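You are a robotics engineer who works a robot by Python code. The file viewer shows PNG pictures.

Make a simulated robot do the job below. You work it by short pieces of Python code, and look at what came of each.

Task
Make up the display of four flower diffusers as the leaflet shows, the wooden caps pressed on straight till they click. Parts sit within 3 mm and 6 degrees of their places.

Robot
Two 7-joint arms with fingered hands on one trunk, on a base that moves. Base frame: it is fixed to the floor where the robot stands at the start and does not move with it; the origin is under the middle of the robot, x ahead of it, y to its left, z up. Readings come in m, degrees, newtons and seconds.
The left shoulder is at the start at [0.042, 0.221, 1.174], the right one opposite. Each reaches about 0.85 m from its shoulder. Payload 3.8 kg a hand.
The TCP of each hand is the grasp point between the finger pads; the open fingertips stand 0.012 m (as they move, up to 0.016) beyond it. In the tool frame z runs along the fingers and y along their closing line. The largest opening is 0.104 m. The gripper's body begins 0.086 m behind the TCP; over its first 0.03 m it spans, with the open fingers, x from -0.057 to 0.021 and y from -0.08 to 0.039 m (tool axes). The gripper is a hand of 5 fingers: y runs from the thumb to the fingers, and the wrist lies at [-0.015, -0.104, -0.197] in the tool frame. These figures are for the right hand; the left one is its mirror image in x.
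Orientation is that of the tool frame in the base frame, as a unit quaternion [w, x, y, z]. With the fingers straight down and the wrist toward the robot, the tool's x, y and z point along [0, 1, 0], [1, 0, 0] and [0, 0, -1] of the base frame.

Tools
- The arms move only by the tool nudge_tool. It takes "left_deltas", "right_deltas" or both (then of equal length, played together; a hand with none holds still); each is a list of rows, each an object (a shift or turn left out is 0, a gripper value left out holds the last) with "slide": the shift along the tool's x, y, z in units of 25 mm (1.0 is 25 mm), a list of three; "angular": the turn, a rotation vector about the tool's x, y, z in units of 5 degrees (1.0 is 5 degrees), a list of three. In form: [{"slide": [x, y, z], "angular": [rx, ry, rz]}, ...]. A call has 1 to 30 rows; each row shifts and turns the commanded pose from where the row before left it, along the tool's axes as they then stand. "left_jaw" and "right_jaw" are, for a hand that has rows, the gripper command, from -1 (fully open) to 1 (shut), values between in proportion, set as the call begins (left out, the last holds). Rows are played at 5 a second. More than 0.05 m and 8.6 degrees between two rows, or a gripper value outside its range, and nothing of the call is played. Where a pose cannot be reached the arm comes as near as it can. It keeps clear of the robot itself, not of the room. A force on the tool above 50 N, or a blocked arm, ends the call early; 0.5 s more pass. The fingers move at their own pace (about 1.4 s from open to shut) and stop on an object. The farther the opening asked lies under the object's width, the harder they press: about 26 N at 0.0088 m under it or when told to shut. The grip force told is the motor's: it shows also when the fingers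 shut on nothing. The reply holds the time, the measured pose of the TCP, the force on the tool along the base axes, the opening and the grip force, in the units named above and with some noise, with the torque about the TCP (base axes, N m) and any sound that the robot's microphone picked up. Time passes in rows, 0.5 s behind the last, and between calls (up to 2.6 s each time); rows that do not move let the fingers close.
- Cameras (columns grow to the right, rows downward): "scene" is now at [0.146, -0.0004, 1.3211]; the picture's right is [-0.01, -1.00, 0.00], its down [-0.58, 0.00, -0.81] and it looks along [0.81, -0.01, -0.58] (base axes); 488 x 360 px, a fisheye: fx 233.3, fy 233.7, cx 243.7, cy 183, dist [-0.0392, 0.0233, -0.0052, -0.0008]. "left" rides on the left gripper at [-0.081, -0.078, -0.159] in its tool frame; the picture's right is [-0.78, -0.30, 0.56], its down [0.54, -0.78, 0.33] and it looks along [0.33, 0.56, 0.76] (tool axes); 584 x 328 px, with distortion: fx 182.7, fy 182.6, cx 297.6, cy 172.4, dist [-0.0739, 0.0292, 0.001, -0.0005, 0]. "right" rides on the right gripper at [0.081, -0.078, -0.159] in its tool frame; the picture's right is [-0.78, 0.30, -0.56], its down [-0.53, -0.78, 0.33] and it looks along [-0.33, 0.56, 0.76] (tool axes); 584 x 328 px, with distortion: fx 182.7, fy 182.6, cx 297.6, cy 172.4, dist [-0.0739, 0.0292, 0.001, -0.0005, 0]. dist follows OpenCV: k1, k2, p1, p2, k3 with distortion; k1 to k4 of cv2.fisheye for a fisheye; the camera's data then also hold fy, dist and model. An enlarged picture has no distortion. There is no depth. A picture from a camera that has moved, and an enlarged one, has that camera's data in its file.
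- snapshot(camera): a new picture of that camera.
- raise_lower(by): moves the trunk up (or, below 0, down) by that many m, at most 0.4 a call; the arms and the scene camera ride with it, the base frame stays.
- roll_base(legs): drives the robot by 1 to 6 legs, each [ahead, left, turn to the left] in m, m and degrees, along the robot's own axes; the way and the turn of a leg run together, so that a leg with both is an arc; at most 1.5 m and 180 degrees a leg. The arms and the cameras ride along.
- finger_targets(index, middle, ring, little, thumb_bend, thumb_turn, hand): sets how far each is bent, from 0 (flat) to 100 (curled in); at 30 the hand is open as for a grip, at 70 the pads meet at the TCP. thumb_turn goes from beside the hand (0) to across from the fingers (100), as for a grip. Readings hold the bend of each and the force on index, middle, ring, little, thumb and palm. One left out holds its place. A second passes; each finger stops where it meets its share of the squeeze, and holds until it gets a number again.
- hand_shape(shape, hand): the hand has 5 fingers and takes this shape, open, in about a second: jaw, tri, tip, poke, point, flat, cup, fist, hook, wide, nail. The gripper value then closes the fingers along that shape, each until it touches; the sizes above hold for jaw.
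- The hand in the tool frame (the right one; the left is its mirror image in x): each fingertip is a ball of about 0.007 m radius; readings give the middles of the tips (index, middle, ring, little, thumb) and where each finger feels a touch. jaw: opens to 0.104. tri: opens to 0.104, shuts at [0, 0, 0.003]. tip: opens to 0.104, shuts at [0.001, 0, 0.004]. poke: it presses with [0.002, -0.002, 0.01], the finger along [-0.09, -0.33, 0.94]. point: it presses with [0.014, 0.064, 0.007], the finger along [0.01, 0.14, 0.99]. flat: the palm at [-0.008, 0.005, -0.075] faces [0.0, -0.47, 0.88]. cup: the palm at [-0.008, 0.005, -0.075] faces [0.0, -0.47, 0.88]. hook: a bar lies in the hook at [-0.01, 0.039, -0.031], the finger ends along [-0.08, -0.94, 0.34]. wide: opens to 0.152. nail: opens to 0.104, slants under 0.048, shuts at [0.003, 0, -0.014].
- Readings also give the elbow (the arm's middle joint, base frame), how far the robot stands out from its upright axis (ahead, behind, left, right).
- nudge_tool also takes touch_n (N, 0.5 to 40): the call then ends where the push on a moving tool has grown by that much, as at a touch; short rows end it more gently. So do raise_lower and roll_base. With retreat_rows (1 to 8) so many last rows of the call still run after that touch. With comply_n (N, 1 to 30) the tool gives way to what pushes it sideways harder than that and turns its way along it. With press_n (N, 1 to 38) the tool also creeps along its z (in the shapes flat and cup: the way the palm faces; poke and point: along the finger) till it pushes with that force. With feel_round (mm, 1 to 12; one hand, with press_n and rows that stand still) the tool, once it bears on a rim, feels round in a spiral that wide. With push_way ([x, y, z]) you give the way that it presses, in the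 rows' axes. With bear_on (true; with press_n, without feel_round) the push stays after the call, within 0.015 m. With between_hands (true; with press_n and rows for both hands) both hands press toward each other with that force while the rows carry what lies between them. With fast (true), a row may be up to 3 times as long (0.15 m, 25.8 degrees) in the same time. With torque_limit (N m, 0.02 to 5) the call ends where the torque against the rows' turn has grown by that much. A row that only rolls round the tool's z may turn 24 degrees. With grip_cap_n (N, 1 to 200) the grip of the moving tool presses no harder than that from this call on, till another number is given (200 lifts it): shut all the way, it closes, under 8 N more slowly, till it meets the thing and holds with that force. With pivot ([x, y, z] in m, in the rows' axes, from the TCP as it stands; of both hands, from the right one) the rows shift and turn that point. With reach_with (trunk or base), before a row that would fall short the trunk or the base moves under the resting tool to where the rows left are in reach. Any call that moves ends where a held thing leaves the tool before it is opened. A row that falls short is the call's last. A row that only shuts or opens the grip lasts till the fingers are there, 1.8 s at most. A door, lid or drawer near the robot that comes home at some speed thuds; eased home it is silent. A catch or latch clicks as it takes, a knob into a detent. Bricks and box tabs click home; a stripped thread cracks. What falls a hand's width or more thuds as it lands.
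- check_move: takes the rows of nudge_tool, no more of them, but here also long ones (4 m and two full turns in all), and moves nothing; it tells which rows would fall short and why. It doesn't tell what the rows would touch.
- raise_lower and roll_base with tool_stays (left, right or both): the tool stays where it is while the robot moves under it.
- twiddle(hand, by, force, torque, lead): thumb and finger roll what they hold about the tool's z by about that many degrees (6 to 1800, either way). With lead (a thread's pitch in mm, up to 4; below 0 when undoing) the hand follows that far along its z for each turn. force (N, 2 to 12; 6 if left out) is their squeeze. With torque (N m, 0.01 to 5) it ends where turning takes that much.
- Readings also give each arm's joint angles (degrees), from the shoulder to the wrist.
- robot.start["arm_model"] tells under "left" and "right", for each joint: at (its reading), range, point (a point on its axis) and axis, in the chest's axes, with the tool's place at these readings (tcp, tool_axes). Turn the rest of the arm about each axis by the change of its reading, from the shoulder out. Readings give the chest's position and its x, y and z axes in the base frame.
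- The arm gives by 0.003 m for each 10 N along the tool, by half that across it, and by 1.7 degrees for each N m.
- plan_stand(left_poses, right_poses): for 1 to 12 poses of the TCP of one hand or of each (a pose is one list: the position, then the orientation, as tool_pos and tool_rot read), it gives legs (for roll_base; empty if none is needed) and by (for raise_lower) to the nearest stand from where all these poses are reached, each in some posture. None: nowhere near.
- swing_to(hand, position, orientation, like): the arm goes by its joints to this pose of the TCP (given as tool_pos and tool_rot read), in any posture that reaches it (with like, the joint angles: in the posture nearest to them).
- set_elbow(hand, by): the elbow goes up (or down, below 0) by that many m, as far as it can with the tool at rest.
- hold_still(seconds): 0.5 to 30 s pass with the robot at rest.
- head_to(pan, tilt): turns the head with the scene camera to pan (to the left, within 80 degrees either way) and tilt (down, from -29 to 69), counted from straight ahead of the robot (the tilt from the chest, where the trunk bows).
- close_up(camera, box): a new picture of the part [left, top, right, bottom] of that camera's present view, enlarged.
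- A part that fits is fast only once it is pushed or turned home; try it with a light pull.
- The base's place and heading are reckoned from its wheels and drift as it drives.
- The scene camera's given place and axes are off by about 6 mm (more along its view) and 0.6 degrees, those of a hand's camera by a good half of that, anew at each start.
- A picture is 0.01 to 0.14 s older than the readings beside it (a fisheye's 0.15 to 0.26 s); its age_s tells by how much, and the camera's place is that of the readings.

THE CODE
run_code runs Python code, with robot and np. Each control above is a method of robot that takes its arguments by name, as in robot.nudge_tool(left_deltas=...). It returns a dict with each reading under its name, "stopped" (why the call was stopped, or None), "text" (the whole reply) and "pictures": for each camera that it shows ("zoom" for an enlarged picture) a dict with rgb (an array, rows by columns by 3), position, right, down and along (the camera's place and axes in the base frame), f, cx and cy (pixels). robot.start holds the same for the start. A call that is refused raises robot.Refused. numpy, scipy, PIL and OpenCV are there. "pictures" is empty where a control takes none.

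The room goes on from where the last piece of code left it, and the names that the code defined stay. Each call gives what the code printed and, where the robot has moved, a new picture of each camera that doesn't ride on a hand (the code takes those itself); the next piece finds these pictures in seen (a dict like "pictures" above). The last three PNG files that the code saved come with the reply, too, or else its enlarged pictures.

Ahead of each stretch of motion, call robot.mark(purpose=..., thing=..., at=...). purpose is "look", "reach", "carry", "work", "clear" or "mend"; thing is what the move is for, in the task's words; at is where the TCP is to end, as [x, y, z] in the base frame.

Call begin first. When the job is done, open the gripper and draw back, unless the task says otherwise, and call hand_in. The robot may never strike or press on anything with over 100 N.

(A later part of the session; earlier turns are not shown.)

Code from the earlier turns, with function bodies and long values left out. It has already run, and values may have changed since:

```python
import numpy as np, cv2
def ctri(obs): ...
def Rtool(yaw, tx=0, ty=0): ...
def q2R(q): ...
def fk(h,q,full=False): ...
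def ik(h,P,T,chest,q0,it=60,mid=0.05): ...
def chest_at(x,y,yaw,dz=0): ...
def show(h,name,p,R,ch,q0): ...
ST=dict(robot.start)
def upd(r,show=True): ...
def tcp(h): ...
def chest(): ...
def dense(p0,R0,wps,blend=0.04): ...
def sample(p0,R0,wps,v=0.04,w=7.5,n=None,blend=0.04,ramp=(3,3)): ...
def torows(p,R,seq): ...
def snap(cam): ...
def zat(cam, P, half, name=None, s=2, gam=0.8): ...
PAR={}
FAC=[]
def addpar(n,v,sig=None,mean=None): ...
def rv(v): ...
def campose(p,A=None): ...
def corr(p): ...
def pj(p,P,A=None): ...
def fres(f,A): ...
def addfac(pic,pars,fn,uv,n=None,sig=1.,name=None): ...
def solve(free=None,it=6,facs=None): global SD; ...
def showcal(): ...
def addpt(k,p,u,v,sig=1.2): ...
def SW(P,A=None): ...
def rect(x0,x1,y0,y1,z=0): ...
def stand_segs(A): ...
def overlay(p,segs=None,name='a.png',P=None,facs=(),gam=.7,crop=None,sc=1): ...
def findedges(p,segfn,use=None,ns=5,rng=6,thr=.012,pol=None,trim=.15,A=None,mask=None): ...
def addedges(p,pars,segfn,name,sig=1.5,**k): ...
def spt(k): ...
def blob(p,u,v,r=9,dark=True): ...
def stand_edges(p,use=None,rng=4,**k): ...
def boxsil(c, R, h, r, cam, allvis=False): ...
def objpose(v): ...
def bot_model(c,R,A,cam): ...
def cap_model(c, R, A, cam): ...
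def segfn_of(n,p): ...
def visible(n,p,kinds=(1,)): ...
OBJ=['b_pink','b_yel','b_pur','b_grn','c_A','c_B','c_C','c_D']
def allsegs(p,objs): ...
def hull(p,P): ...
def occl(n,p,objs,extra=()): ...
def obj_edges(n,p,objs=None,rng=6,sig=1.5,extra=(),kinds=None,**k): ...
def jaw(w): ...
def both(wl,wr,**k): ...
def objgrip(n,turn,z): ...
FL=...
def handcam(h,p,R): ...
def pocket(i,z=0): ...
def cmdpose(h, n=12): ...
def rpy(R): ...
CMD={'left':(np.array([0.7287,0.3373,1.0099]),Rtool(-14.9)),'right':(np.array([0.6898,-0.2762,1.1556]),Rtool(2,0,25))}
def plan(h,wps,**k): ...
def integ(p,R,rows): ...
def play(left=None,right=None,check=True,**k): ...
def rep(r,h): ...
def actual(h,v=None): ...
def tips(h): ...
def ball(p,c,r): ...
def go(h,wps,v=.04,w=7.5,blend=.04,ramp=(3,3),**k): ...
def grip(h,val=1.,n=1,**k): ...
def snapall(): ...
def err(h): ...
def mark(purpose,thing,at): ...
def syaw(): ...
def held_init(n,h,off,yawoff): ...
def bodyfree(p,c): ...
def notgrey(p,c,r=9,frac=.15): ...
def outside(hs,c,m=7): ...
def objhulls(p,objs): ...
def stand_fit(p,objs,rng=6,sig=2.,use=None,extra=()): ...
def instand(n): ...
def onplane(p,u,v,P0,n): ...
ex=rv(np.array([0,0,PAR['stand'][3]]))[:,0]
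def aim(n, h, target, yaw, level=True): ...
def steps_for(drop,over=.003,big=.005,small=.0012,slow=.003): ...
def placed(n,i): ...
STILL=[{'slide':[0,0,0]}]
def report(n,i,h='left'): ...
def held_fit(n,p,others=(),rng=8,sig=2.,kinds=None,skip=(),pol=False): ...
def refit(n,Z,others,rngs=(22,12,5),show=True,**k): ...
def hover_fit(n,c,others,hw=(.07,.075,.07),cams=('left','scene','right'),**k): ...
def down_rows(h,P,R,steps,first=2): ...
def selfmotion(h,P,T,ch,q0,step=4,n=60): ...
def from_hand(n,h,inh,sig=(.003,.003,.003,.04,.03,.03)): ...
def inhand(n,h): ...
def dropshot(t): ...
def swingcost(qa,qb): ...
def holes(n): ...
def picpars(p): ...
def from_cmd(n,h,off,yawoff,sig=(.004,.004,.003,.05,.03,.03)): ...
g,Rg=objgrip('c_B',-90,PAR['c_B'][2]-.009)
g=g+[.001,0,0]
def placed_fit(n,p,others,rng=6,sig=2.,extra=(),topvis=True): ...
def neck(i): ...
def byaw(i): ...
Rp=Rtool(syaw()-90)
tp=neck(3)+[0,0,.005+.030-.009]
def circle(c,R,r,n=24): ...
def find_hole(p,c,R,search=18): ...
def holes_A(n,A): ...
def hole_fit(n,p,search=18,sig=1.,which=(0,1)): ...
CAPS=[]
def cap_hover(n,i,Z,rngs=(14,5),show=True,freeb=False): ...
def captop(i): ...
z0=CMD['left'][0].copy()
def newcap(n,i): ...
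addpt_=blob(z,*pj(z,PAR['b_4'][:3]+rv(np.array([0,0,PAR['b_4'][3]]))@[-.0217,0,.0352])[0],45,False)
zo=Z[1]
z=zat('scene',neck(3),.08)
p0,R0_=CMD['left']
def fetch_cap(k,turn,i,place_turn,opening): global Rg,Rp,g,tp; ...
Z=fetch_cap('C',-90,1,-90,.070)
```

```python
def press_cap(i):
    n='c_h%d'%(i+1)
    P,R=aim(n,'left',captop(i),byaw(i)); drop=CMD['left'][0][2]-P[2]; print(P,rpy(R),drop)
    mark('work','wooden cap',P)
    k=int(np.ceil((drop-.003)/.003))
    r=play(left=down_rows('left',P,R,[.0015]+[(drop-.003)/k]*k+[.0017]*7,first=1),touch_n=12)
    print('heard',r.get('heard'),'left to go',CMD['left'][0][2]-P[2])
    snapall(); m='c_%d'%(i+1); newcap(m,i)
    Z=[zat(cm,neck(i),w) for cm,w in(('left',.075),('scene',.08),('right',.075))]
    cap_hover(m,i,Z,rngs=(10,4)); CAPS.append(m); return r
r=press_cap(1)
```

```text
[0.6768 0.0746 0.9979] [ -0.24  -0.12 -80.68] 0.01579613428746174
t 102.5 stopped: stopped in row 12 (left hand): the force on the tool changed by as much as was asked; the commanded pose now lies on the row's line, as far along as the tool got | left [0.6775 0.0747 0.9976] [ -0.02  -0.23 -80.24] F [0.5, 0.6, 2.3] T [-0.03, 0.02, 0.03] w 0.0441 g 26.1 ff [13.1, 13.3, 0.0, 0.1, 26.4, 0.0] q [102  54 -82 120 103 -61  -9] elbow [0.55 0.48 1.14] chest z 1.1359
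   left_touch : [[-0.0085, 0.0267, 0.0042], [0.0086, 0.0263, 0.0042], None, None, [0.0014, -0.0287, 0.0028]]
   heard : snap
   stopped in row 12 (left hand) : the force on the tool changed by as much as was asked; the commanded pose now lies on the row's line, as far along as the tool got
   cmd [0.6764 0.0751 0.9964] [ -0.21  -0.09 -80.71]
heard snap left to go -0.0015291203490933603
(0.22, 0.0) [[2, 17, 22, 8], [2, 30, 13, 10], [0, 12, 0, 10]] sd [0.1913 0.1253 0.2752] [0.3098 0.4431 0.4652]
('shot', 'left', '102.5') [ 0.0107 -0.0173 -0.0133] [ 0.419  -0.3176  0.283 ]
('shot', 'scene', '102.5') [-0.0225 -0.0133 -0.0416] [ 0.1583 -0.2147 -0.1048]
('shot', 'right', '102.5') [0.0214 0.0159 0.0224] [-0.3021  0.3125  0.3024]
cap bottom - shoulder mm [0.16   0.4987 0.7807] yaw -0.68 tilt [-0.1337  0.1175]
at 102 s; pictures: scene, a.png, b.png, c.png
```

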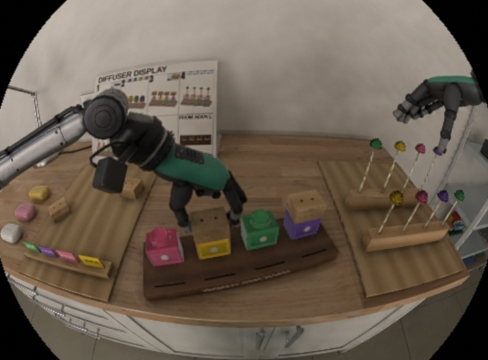

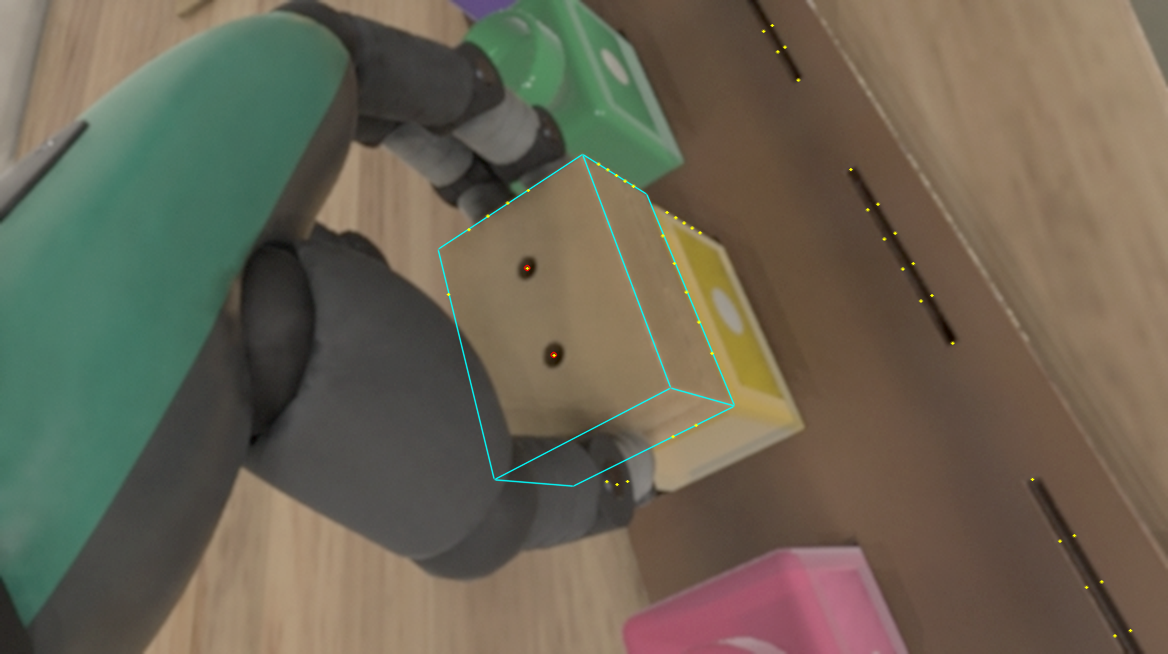

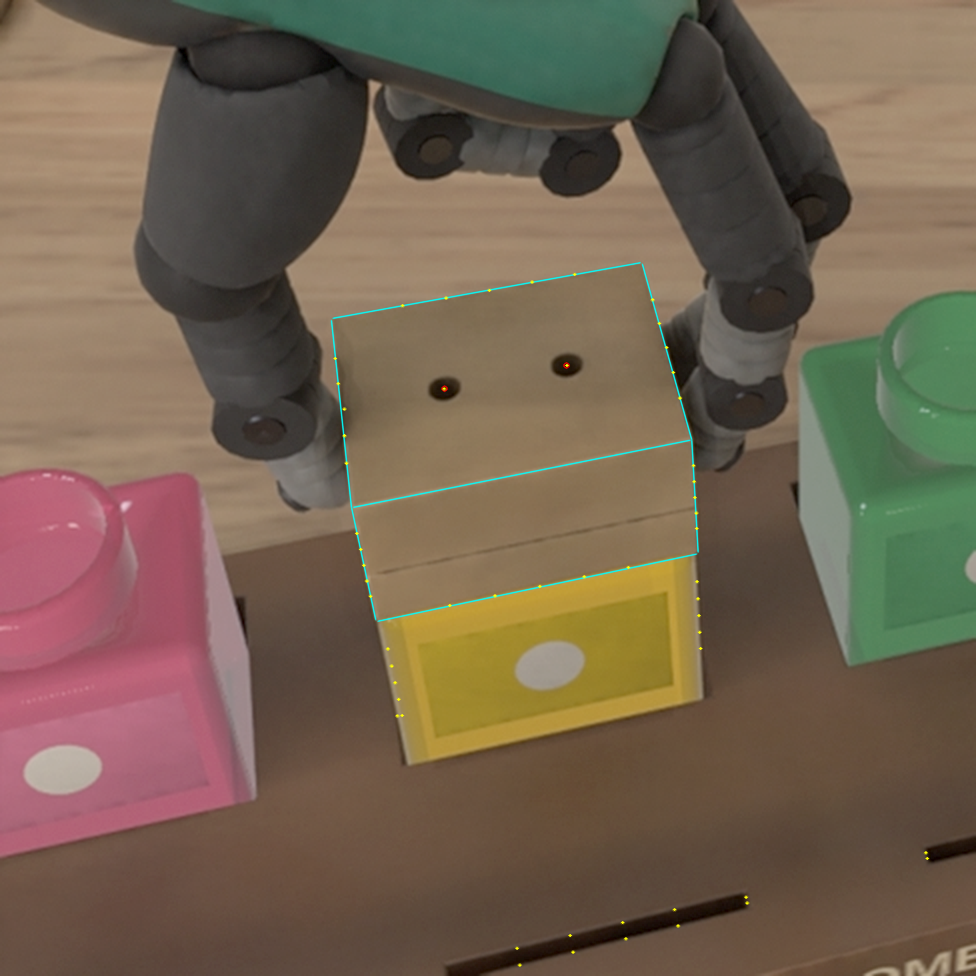

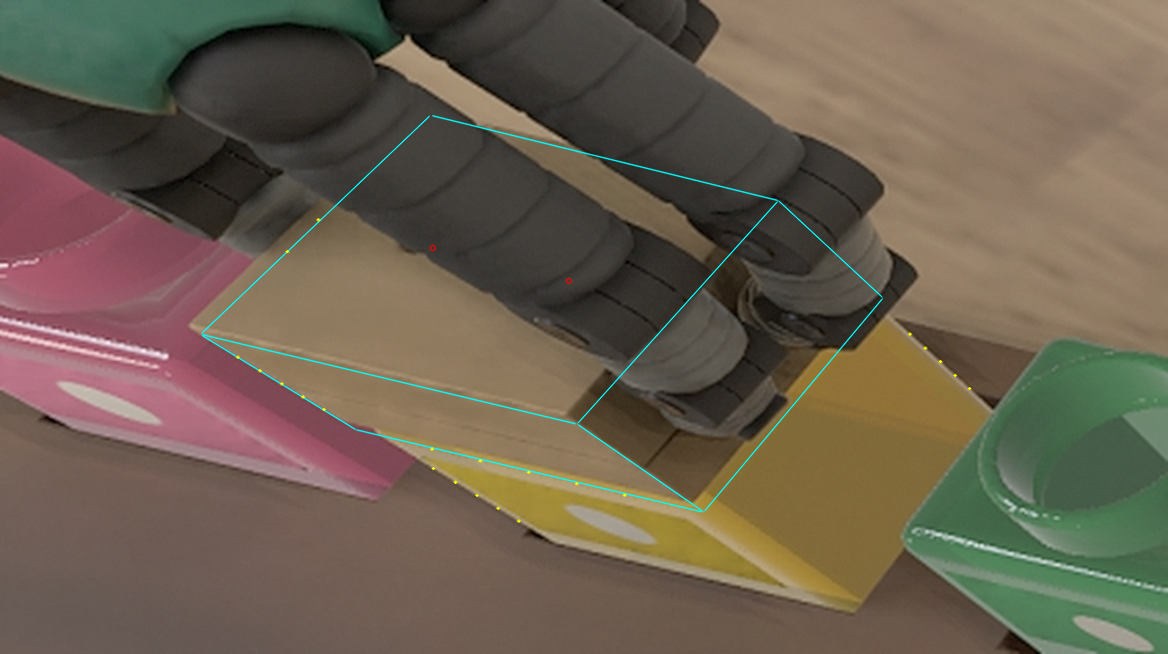

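```python
dropshot(102.5)
Z=fetch_cap('D',0,2,0,.068)
```

```text
t 108.3 stopped: None | left [0.7941 0.4869 0.9351] [ 0.26 -0.02 44.1 ] F [-0.3, 0.5, -0.2] T [0.01, 0.01, 0.01] w 0.0685 g 0.1 ff [0.1, 0.1, 0.0, 0.0, 0.1, 0.0] q [ 93  86 -83 110  54 -81  77] elbow [0.41 0.57 1.13] chest z 1.1366
   cmd [0.7946 0.4884 0.936 ] [ 0.    0.   44.08]
holes seen [(np.float64(540.2311977715877), np.float64(348.20612813370474), np.float64(7.362178133200285), np.float64(1.0694141151013719)), (np.float64(615.9609756097561), np.float64(303.13170731707316), np.float64(7.666962319979132), np.float64(1.0935157083622649))]
t 110.0 stopped: None | left [0.7941 0.4867 0.9354] [ 0.11  0.04 44.1 ] F [-0.4, 0.0, 0.1] T [0.0, 0.0, 0.02] w 0.0388 g 26.7 ff [8.8, 8.9, 0.0, 0.0, 17.8, 0.0] q [ 93  86 -83 110  54 -81  77] elbow [0.41 0.57 1.13] chest z 1.1366
   left_mean force : [-0.22, 0.19, -0.12]
   left_touch : [[-0.0088, 0.0199, 0.0042], [0.0091, 0.0201, 0.0038], None, None, [-0.0002, -0.0249, 0.0036]]
   right_mean force : [0.43, 0.19, 0.16]
   cmd [0.7946 0.4884 0.936 ] [ 0.    0.   44.08]
t 114.2 stopped: None | left [ 0.692  -0.0082  1.0138] [0.01 0.16 9.33] F [0.0, -0.3, -0.6] T [0.04, 0.0, 0.0] w 0.0339 g 25.7 ff [12.0, 11.8, 0.1, 0.1, 23.9, 0.0] q [ 116   18  -91  112   72 -100  106] elbow [0.61 0.32 1.21] chest z 1.1347
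   left_mean force : [0.05, -0.09, -0.74]
   left_touch : [[-0.008, 0.0203, 0.0037], [0.009, 0.0216, 0.004], None, None, [0.0004, -0.0234, 0.0035]]
   right_mean force : [-0.11, 0.11, -0.48]
   cmd [ 0.6905 -0.0077  1.0138] [0.   0.   9.45]
(0.15, 0.0) [[2, 15, 15, 8], [1, 19, 8, 11], [2, 20, 2, 7]] sd [0.147  0.1432 0.2877] [0.3268 0.3108 0.4242]
('shot', 'left', '114.2') [-0.0149 -0.0172  0.0071] [ 0.503  -0.2521  0.0342]
('shot', 'scene', '114.2') [ 0.0322 -0.009   0.0239] [ 0.0911  0.2267 -0.0471]
('shot', 'right', '114.2') [-0.0048  0.0338  0.023 ] [-0.7158  0.0721 -0.3093]
cap bottom - shoulder mm [-0.6692 -0.4307 16.1148] yaw -0.13 tilt [-0.1889  0.2063]
at 114 s; pictures: scene, a.png, b.png, c.png
```

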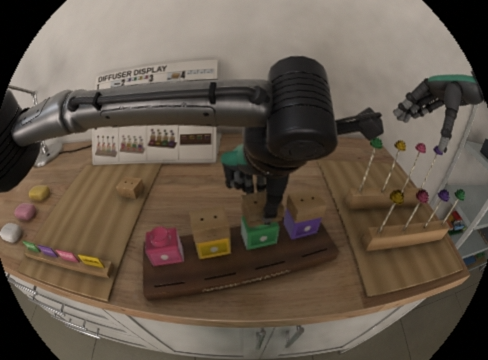

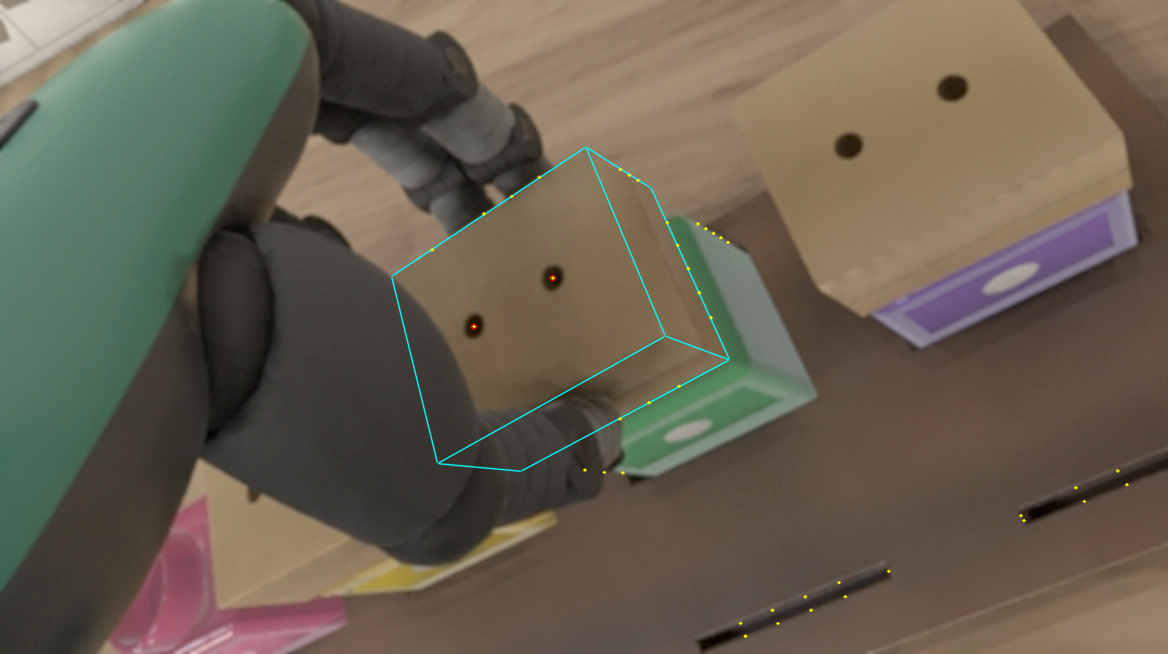

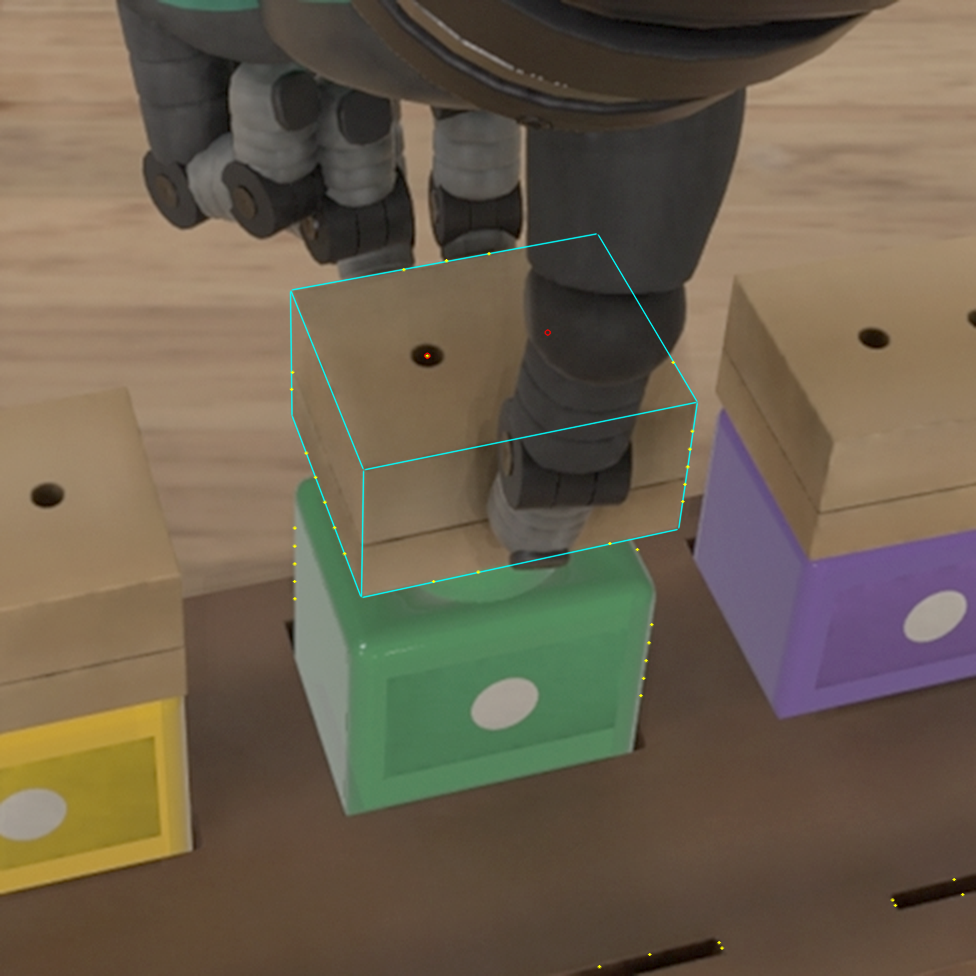

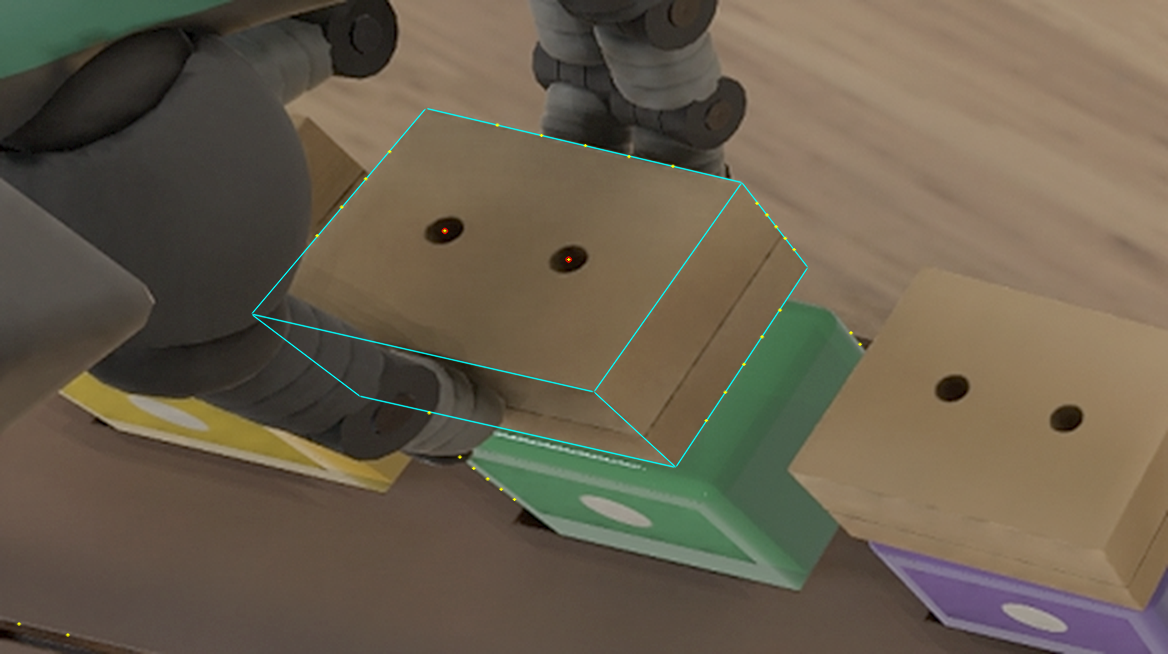

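```python
r=press_cap(2); dropshot(ST['time'])
assert r.get('heard') and 'snap' in str(r.get('heard'))
Z=fetch_cap('A',0,0,0,.068)
```

```text
[ 0.691  -0.0072  0.9977] [ 0.19 -0.21  9.58] 0.016111216093477432
t 117.3 stopped: stopped in row 13 (left hand): the force on the tool changed by as much as was asked; the commanded pose now lies on the row's line, as far along as the tool got | left [ 0.6922 -0.008   0.998 ] [-0.11 -0.4   9.66] F [0.0, 0.5, 2.7] T [-0.02, 0.03, 0.0] w 0.0341 g 26.1 ff [12.2, 13.1, 0.1, 0.0, 25.3, 0.0] q [115  18 -92 113  69 -99 107] elbow [0.61 0.32 1.2 ] chest z 1.1346
   left_touch : [[-0.0076, 0.0199, 0.0046], [0.0087, 0.0211, 0.0038], None, None, [0.0017, -0.0235, 0.0031]]
   heard : snap
   stopped in row 13 (left hand) : the force on the tool changed by as much as was asked; the commanded pose now lies on the row's line, as far along as the tool got
   cmd [ 0.6916 -0.0073  0.9969] [ 0.18 -0.2   9.69]
heard snap left to go -0.0008025738850122588
(0.15, 0.0) [[2, 15, 16, 8], [1, 19, 10, 10], [2, 20, 3, 4]] sd [0.1574 0.1411 0.2926] [0.3284 0.3491 0.4444]
('shot', 'left', '117.3') [-0.0179 -0.002   0.0186] [ 0.0668 -0.769  -0.8641]
('shot', 'scene', '117.3') [ 0.0003 -0.0208 -0.0066] [ 0.1893  0.0134 -0.0055]
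('shot', 'right', '117.3') [-0.043  -0.0073  0.0077] [ 0.186  -1.087   0.0674]
cap bottom - shoulder mm [-0.379   0.3554  0.9918] yaw -1.01 tilt [0.0101 0.0839]
t 121.8 stopped: None | left [0.8665 0.2839 0.9357] [ -0.02   0.16 -17.25] F [-1.0, 0.0, -0.2] T [0.0, 0.0, -0.03] w 0.0684 g 0.0 ff [0.0, 0.0, 0.0, 0.1, 0.0, 0.0] q [102  66 -92 101  74 -57  29] elbow [0.5  0.52 1.13] chest z 1.1328
   cmd [0.8662 0.2849 0.936 ] [  0.     0.   -17.22]
holes seen [(np.float64(547.1242774566474), np.float64(350.1184971098266), np.float64(4.608738554689206), np.float64(1.0343953475177812)), (np.float64(622.6995073891626), np.float64(304.4088669950739), np.float64(5.000901899713519), np.float64(1.0871212125754044))]
t 123.7 stopped: None | left [0.8661 0.2838 0.9359] [ -0.09   0.07 -16.99] F [0.8, 0.2, 0.1] T [0.02, 0.01, 0.0] w 0.0333 g 25.2 ff [12.6, 12.5, 0.0, 0.1, 25.0, 0.1] q [102  66 -92 101  74 -57  29] elbow [0.5  0.52 1.13] chest z 1.1328
   left_mean force : [-0.18, 0.14, 0.2]
   left_touch : [[-0.0088, 0.02, 0.0038], [0.0091, 0.0205, 0.004], None, None, [-0.0006, -0.0241, 0.003]]
   right_mean force : [0.08, 0.09, -0.09]
   cmd [0.8662 0.2849 0.936 ] [  0.     0.   -17.22]
t 126.7 stopped: None | left [0.6638 0.1572 1.0148] [-0.07  0.09  9.57] F [-0.1, -0.2, -0.2] T [0.01, 0.0, -0.01] w 0.0319 g 25.7 ff [13.0, 13.4, 0.1, 0.1, 26.1, 0.0] q [117  54 -88 139  72 -99  97] elbow [0.54 0.48 1.19] chest z 1.133
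   left_mean force : [-0.21, 0.03, -0.29]
   left_touch : [[-0.0092, 0.0205, 0.0046], [0.0086, 0.0204, 0.0036], None, None, [-0.0012, -0.0246, 0.0032]]
   right_mean force : [-0.27, 0.06, -0.08]
   cmd [0.6638 0.159  1.0138] [0.   0.   9.72]
(0.24, 0.0) [[2, 17, 16, 9], [1, 22, 12, 9], [2, 24, 0, 6]] sd [0.1441 0.1757 0.3182] [0.2401 0.2379 0.3179]
('shot', 'left', '126.7') [-0.0022  0.0162  0.0231] [-0.916   0.354  -0.0119]
('shot', 'scene', '126.7') [ 0.0161 -0.0059 -0.0075] [ 0.1335  0.0642 -0.155 ]
('shot', 'right', '126.7') [0.0256 0.0384 0.0428] [-0.9223  0.0346  0.667 ]
cap bottom - shoulder mm [-2.0795 -0.5069 16.1428] yaw 0.42 tilt [0.659  0.5516]
at 127 s; pictures: scene, a.png, b.png, c.png
```

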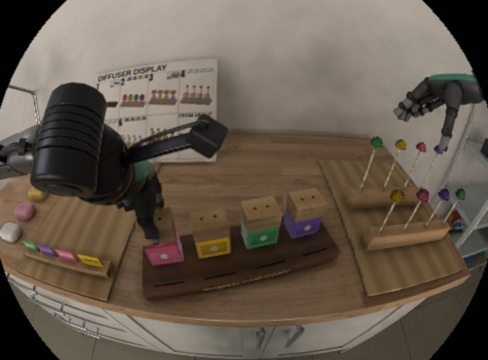

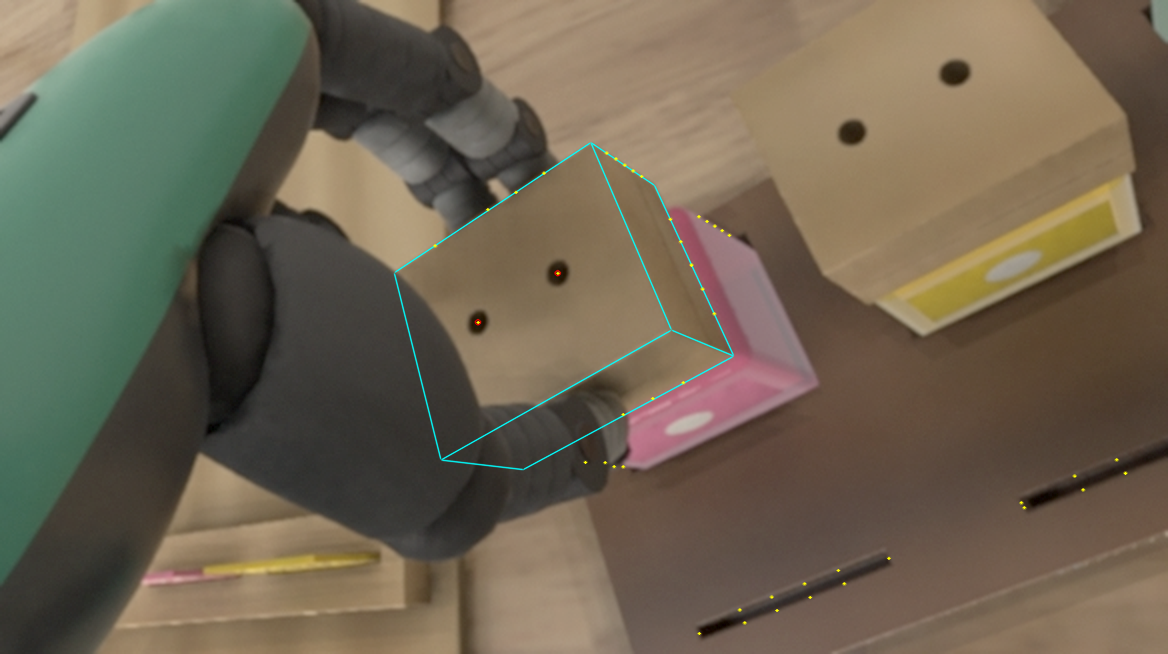

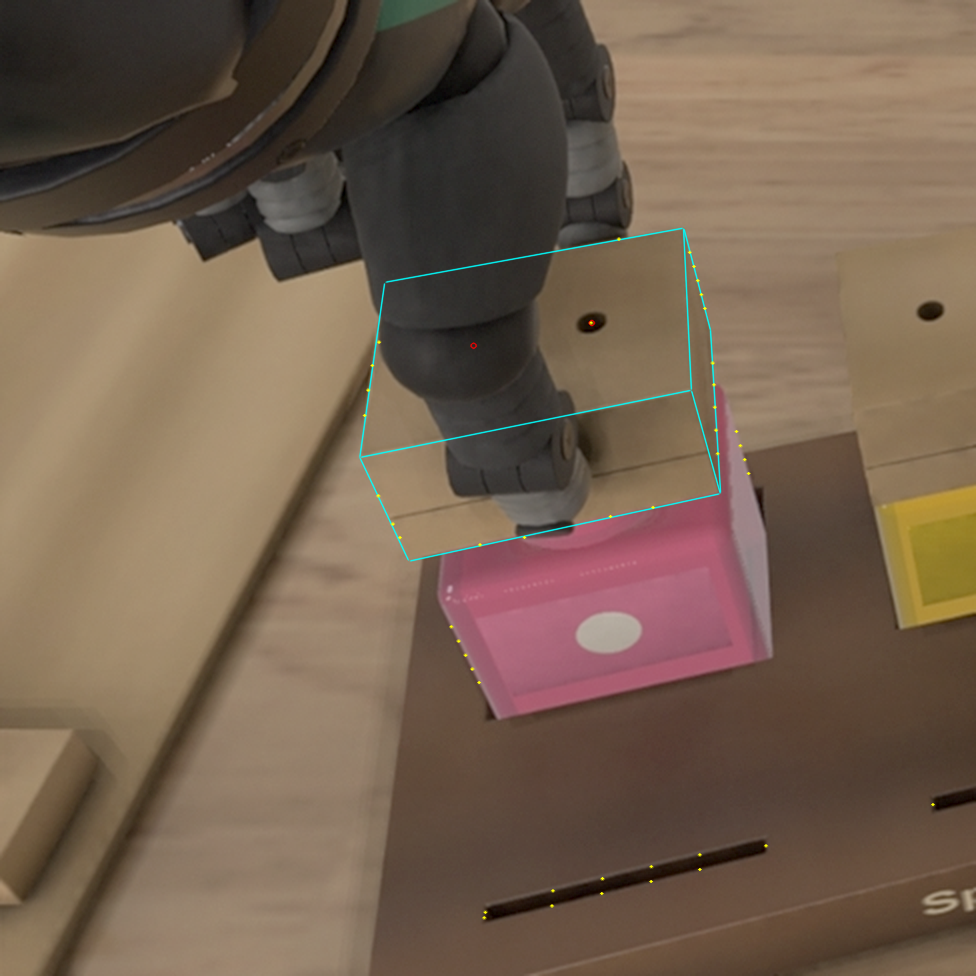

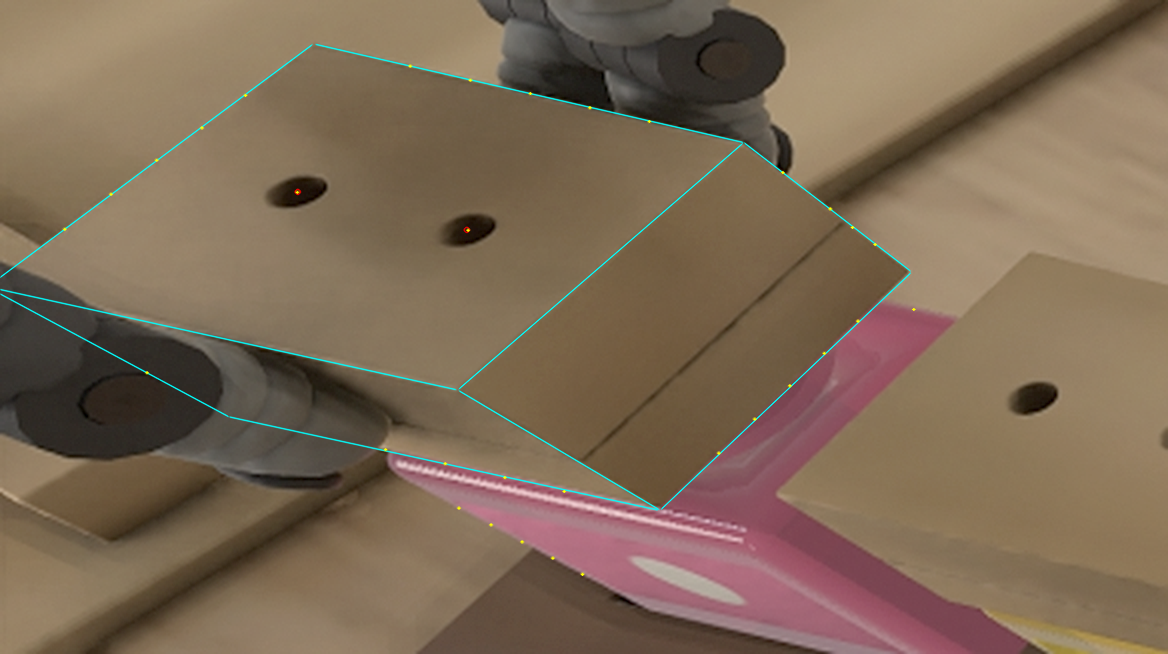

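```python
i=0;n='c_h1'
P,R=aim(n,'left',captop(i),byaw(i)); drop=CMD['left'][0][2]-P[2]; print(P,rpy(R),drop)
mark('work','wooden cap',P)
r=play(left=down_rows('left',P,R,[.0005,.0015]+[(drop-.0035)/5]*5+[.0017]*7,first=1),touch_n=12)
print('heard',r.get('heard'),'left to go',CMD['left'][0][2]-P[2])
snapall(); newcap('c_1',0)
Z=[zat(cm,neck(i),w) for cm,w in(('left',.075),('scene',.08),('right',.075))]
cap_hover('c_1',0,Z,rngs=(10,4)); CAPS.append('c_1'); dropshot(ST['time'])
```

```text
[0.6656 0.16   0.9977] [-0.67 -0.54  9.3 ] 0.01613106043442758
t 129.6 stopped: stopped in row 12 (left hand): the force on the tool changed by as much as was asked; the commanded pose now lies on the row's line, as far along as the tool got | left [0.6664 0.1594 0.999 ] [-0.86 -0.58  9.25] F [0.7, 0.5, 1.7] T [-0.03, 0.03, 0.0] w 0.0321 g 26.0 ff [13.5, 13.5, 0.0, 0.0, 26.8, 0.0] q [115  56 -90 141  68 -97  98] elbow [0.53 0.49 1.18] chest z 1.1352
   left_touch : [[-0.0085, 0.0198, 0.0035], [0.0077, 0.0198, 0.0042], None, None, [-0.0006, -0.0239, 0.0032]]
   heard : snap
   stopped in row 12 (left hand) : the force on the tool changed by as much as was asked; the commanded pose now lies on the row's line, as far along as the tool got
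   cmd [0.6655 0.1596 0.9982] [-0.65 -0.53  9.29]
heard snap left to go 0.0005222144038240506
(0.3, 0.0) [[2, 17, 14, 6], [1, 20, 12, 9], [2, 17, 0, 5]] sd [0.153 0.191 0.344] [0.2807 0.2612 0.3968]
('shot', 'left', '129.6') [-0.0041 -0.0106  0.0026] [ 1.1031 -0.7696  0.2613]
('shot', 'scene', '129.6') [-0.0074 -0.0178 -0.0167] [ 0.204  -0.0731 -0.0785]
('shot', 'right', '129.6') [-0.0031  0.0075  0.0287] [-0.5039  0.4682 -0.2038]
cap bottom - shoulder mm [-0.4066 -0.025   0.9317] yaw -1.84 tilt [-0.0935  0.5724]
at 130 s; pictures: scene, a.png, b.png, c.png
```

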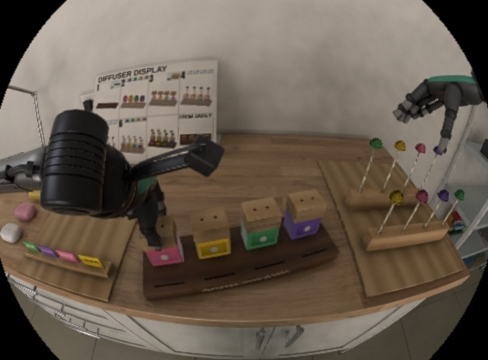

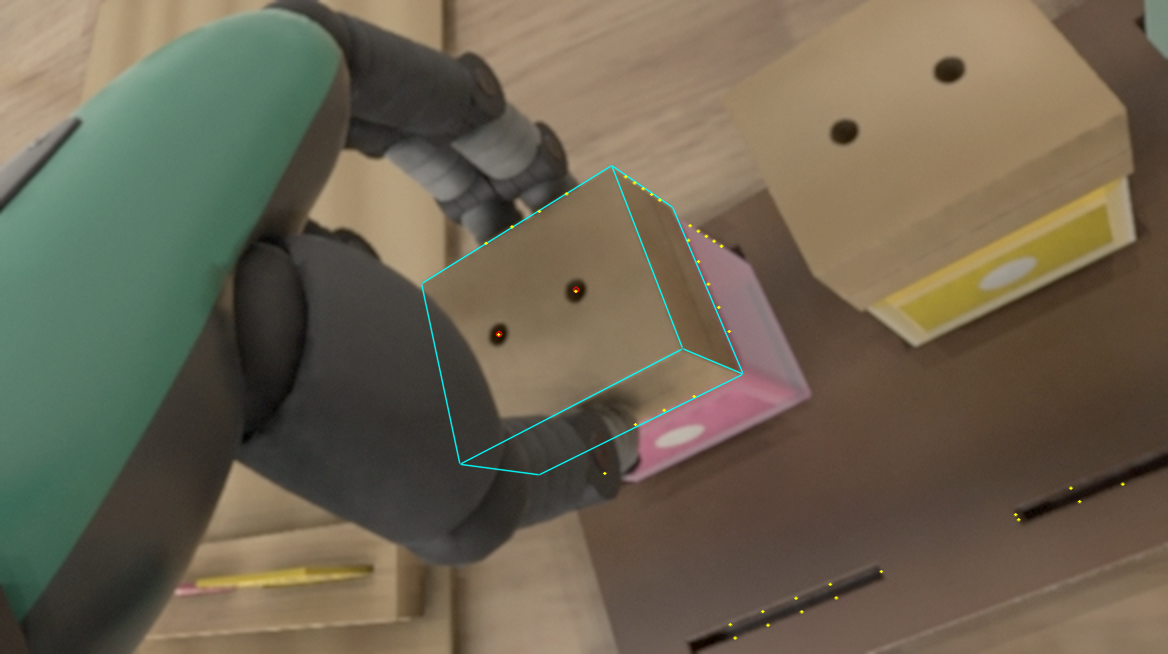

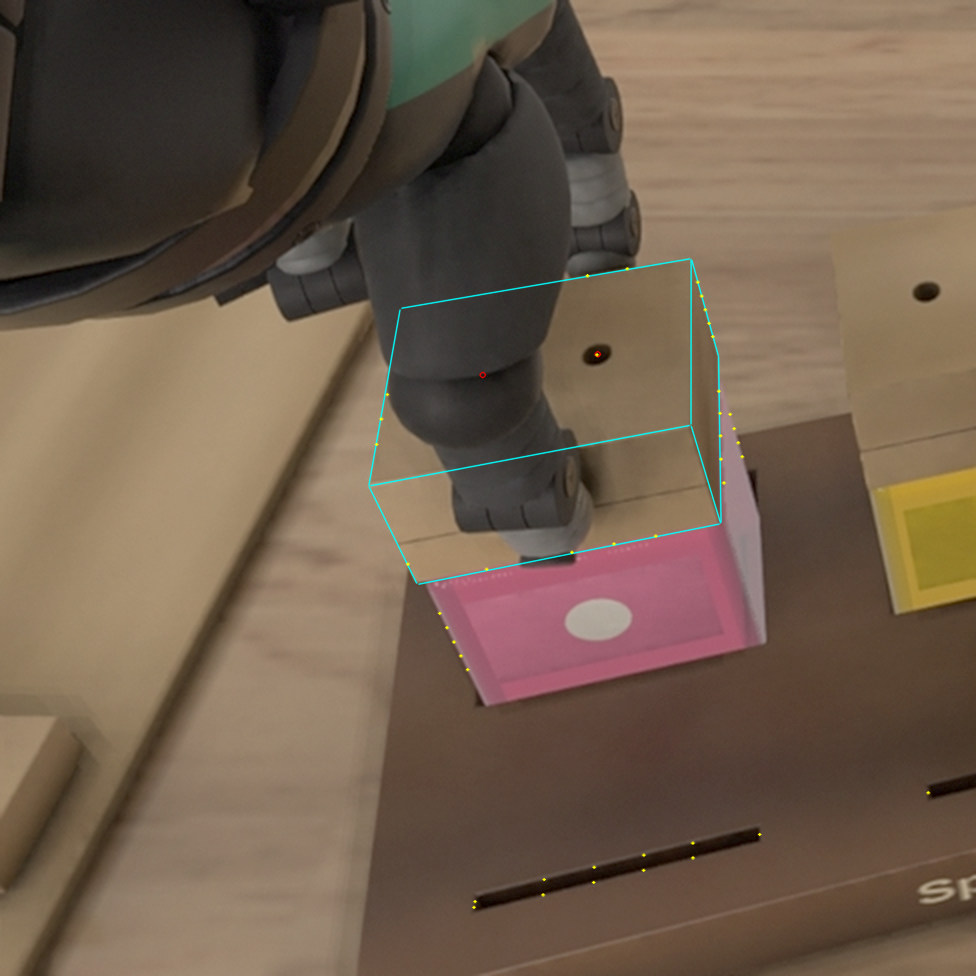

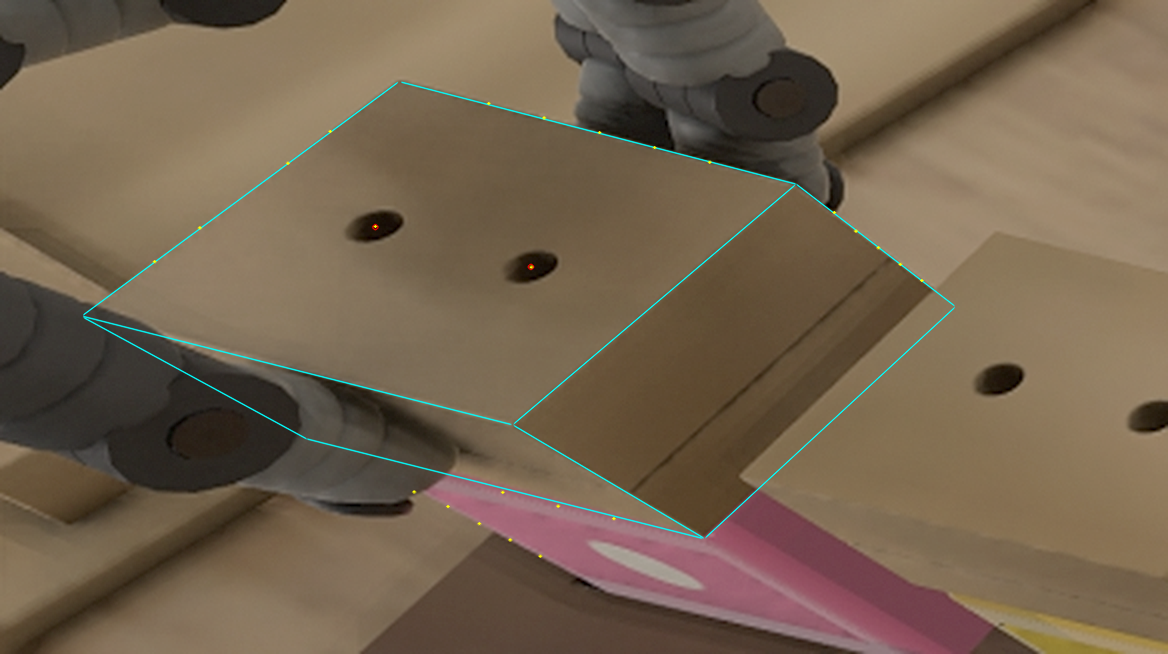

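```python
print(solve(it=3)); showcal(); print(PAR['stand'])
for k,d in FL.items(): print(k,ctri(d['foot'])[0],ctri(d['head'])[0])
h=ctri(FL['s_yel']['head'])[0]
za=zat('scene',h-[0,0,.03],.05,'a.png'); zb=zat('right',[.68,-.28,1.0],.11,'b.png'); zc=zat('scene',ctri(FL['t_grn']['head'])[0],.035,'c.png')
```

```text
(0.23, 0.001)
scene [-0.0144 -0.1167 -0.2216] [ 0.5689 -4.855  11.0471] +- [0.5 0.6 0.6]
left [ 0.0374  0.3217 -0.0965] [-0.0893 -1.674  -4.0051] +- [0.5 0.4 0.5]
right [-0.5542  0.0647  0.14  ] [-3.749   4.8257 -4.2943] +- [0.6 0.6 0.7]
[0.6835 0.0343 0.9342 0.152 ]
s_yel [ 0.6433 -0.2365  0.9547] [ 0.6451 -0.2356  1.0438]
s_pink [ 0.6358 -0.302   0.9544] [ 0.6378 -0.3021  1.0434]
s_pur [ 0.6282 -0.3677  0.9546] [ 0.6308 -0.3703  1.043 ]
s_grn [ 0.6209 -0.4334  0.9545] [ 0.6238 -0.4337  1.0428]
t_grn [ 0.763  -0.2513  0.9543] [ 0.7654 -0.2529  1.0788]
t_yel [ 0.7547 -0.3162  0.9552] [ 0.7571 -0.3184  1.0792]
t_pink [ 0.7474 -0.3817  0.955 ] [ 0.7506 -0.3846  1.0785]
t_pur [ 0.7395 -0.4474  0.9551] [ 0.7433 -0.4506  1.0786]
at 130 s; pictures: a.png, b.png, c.png
```

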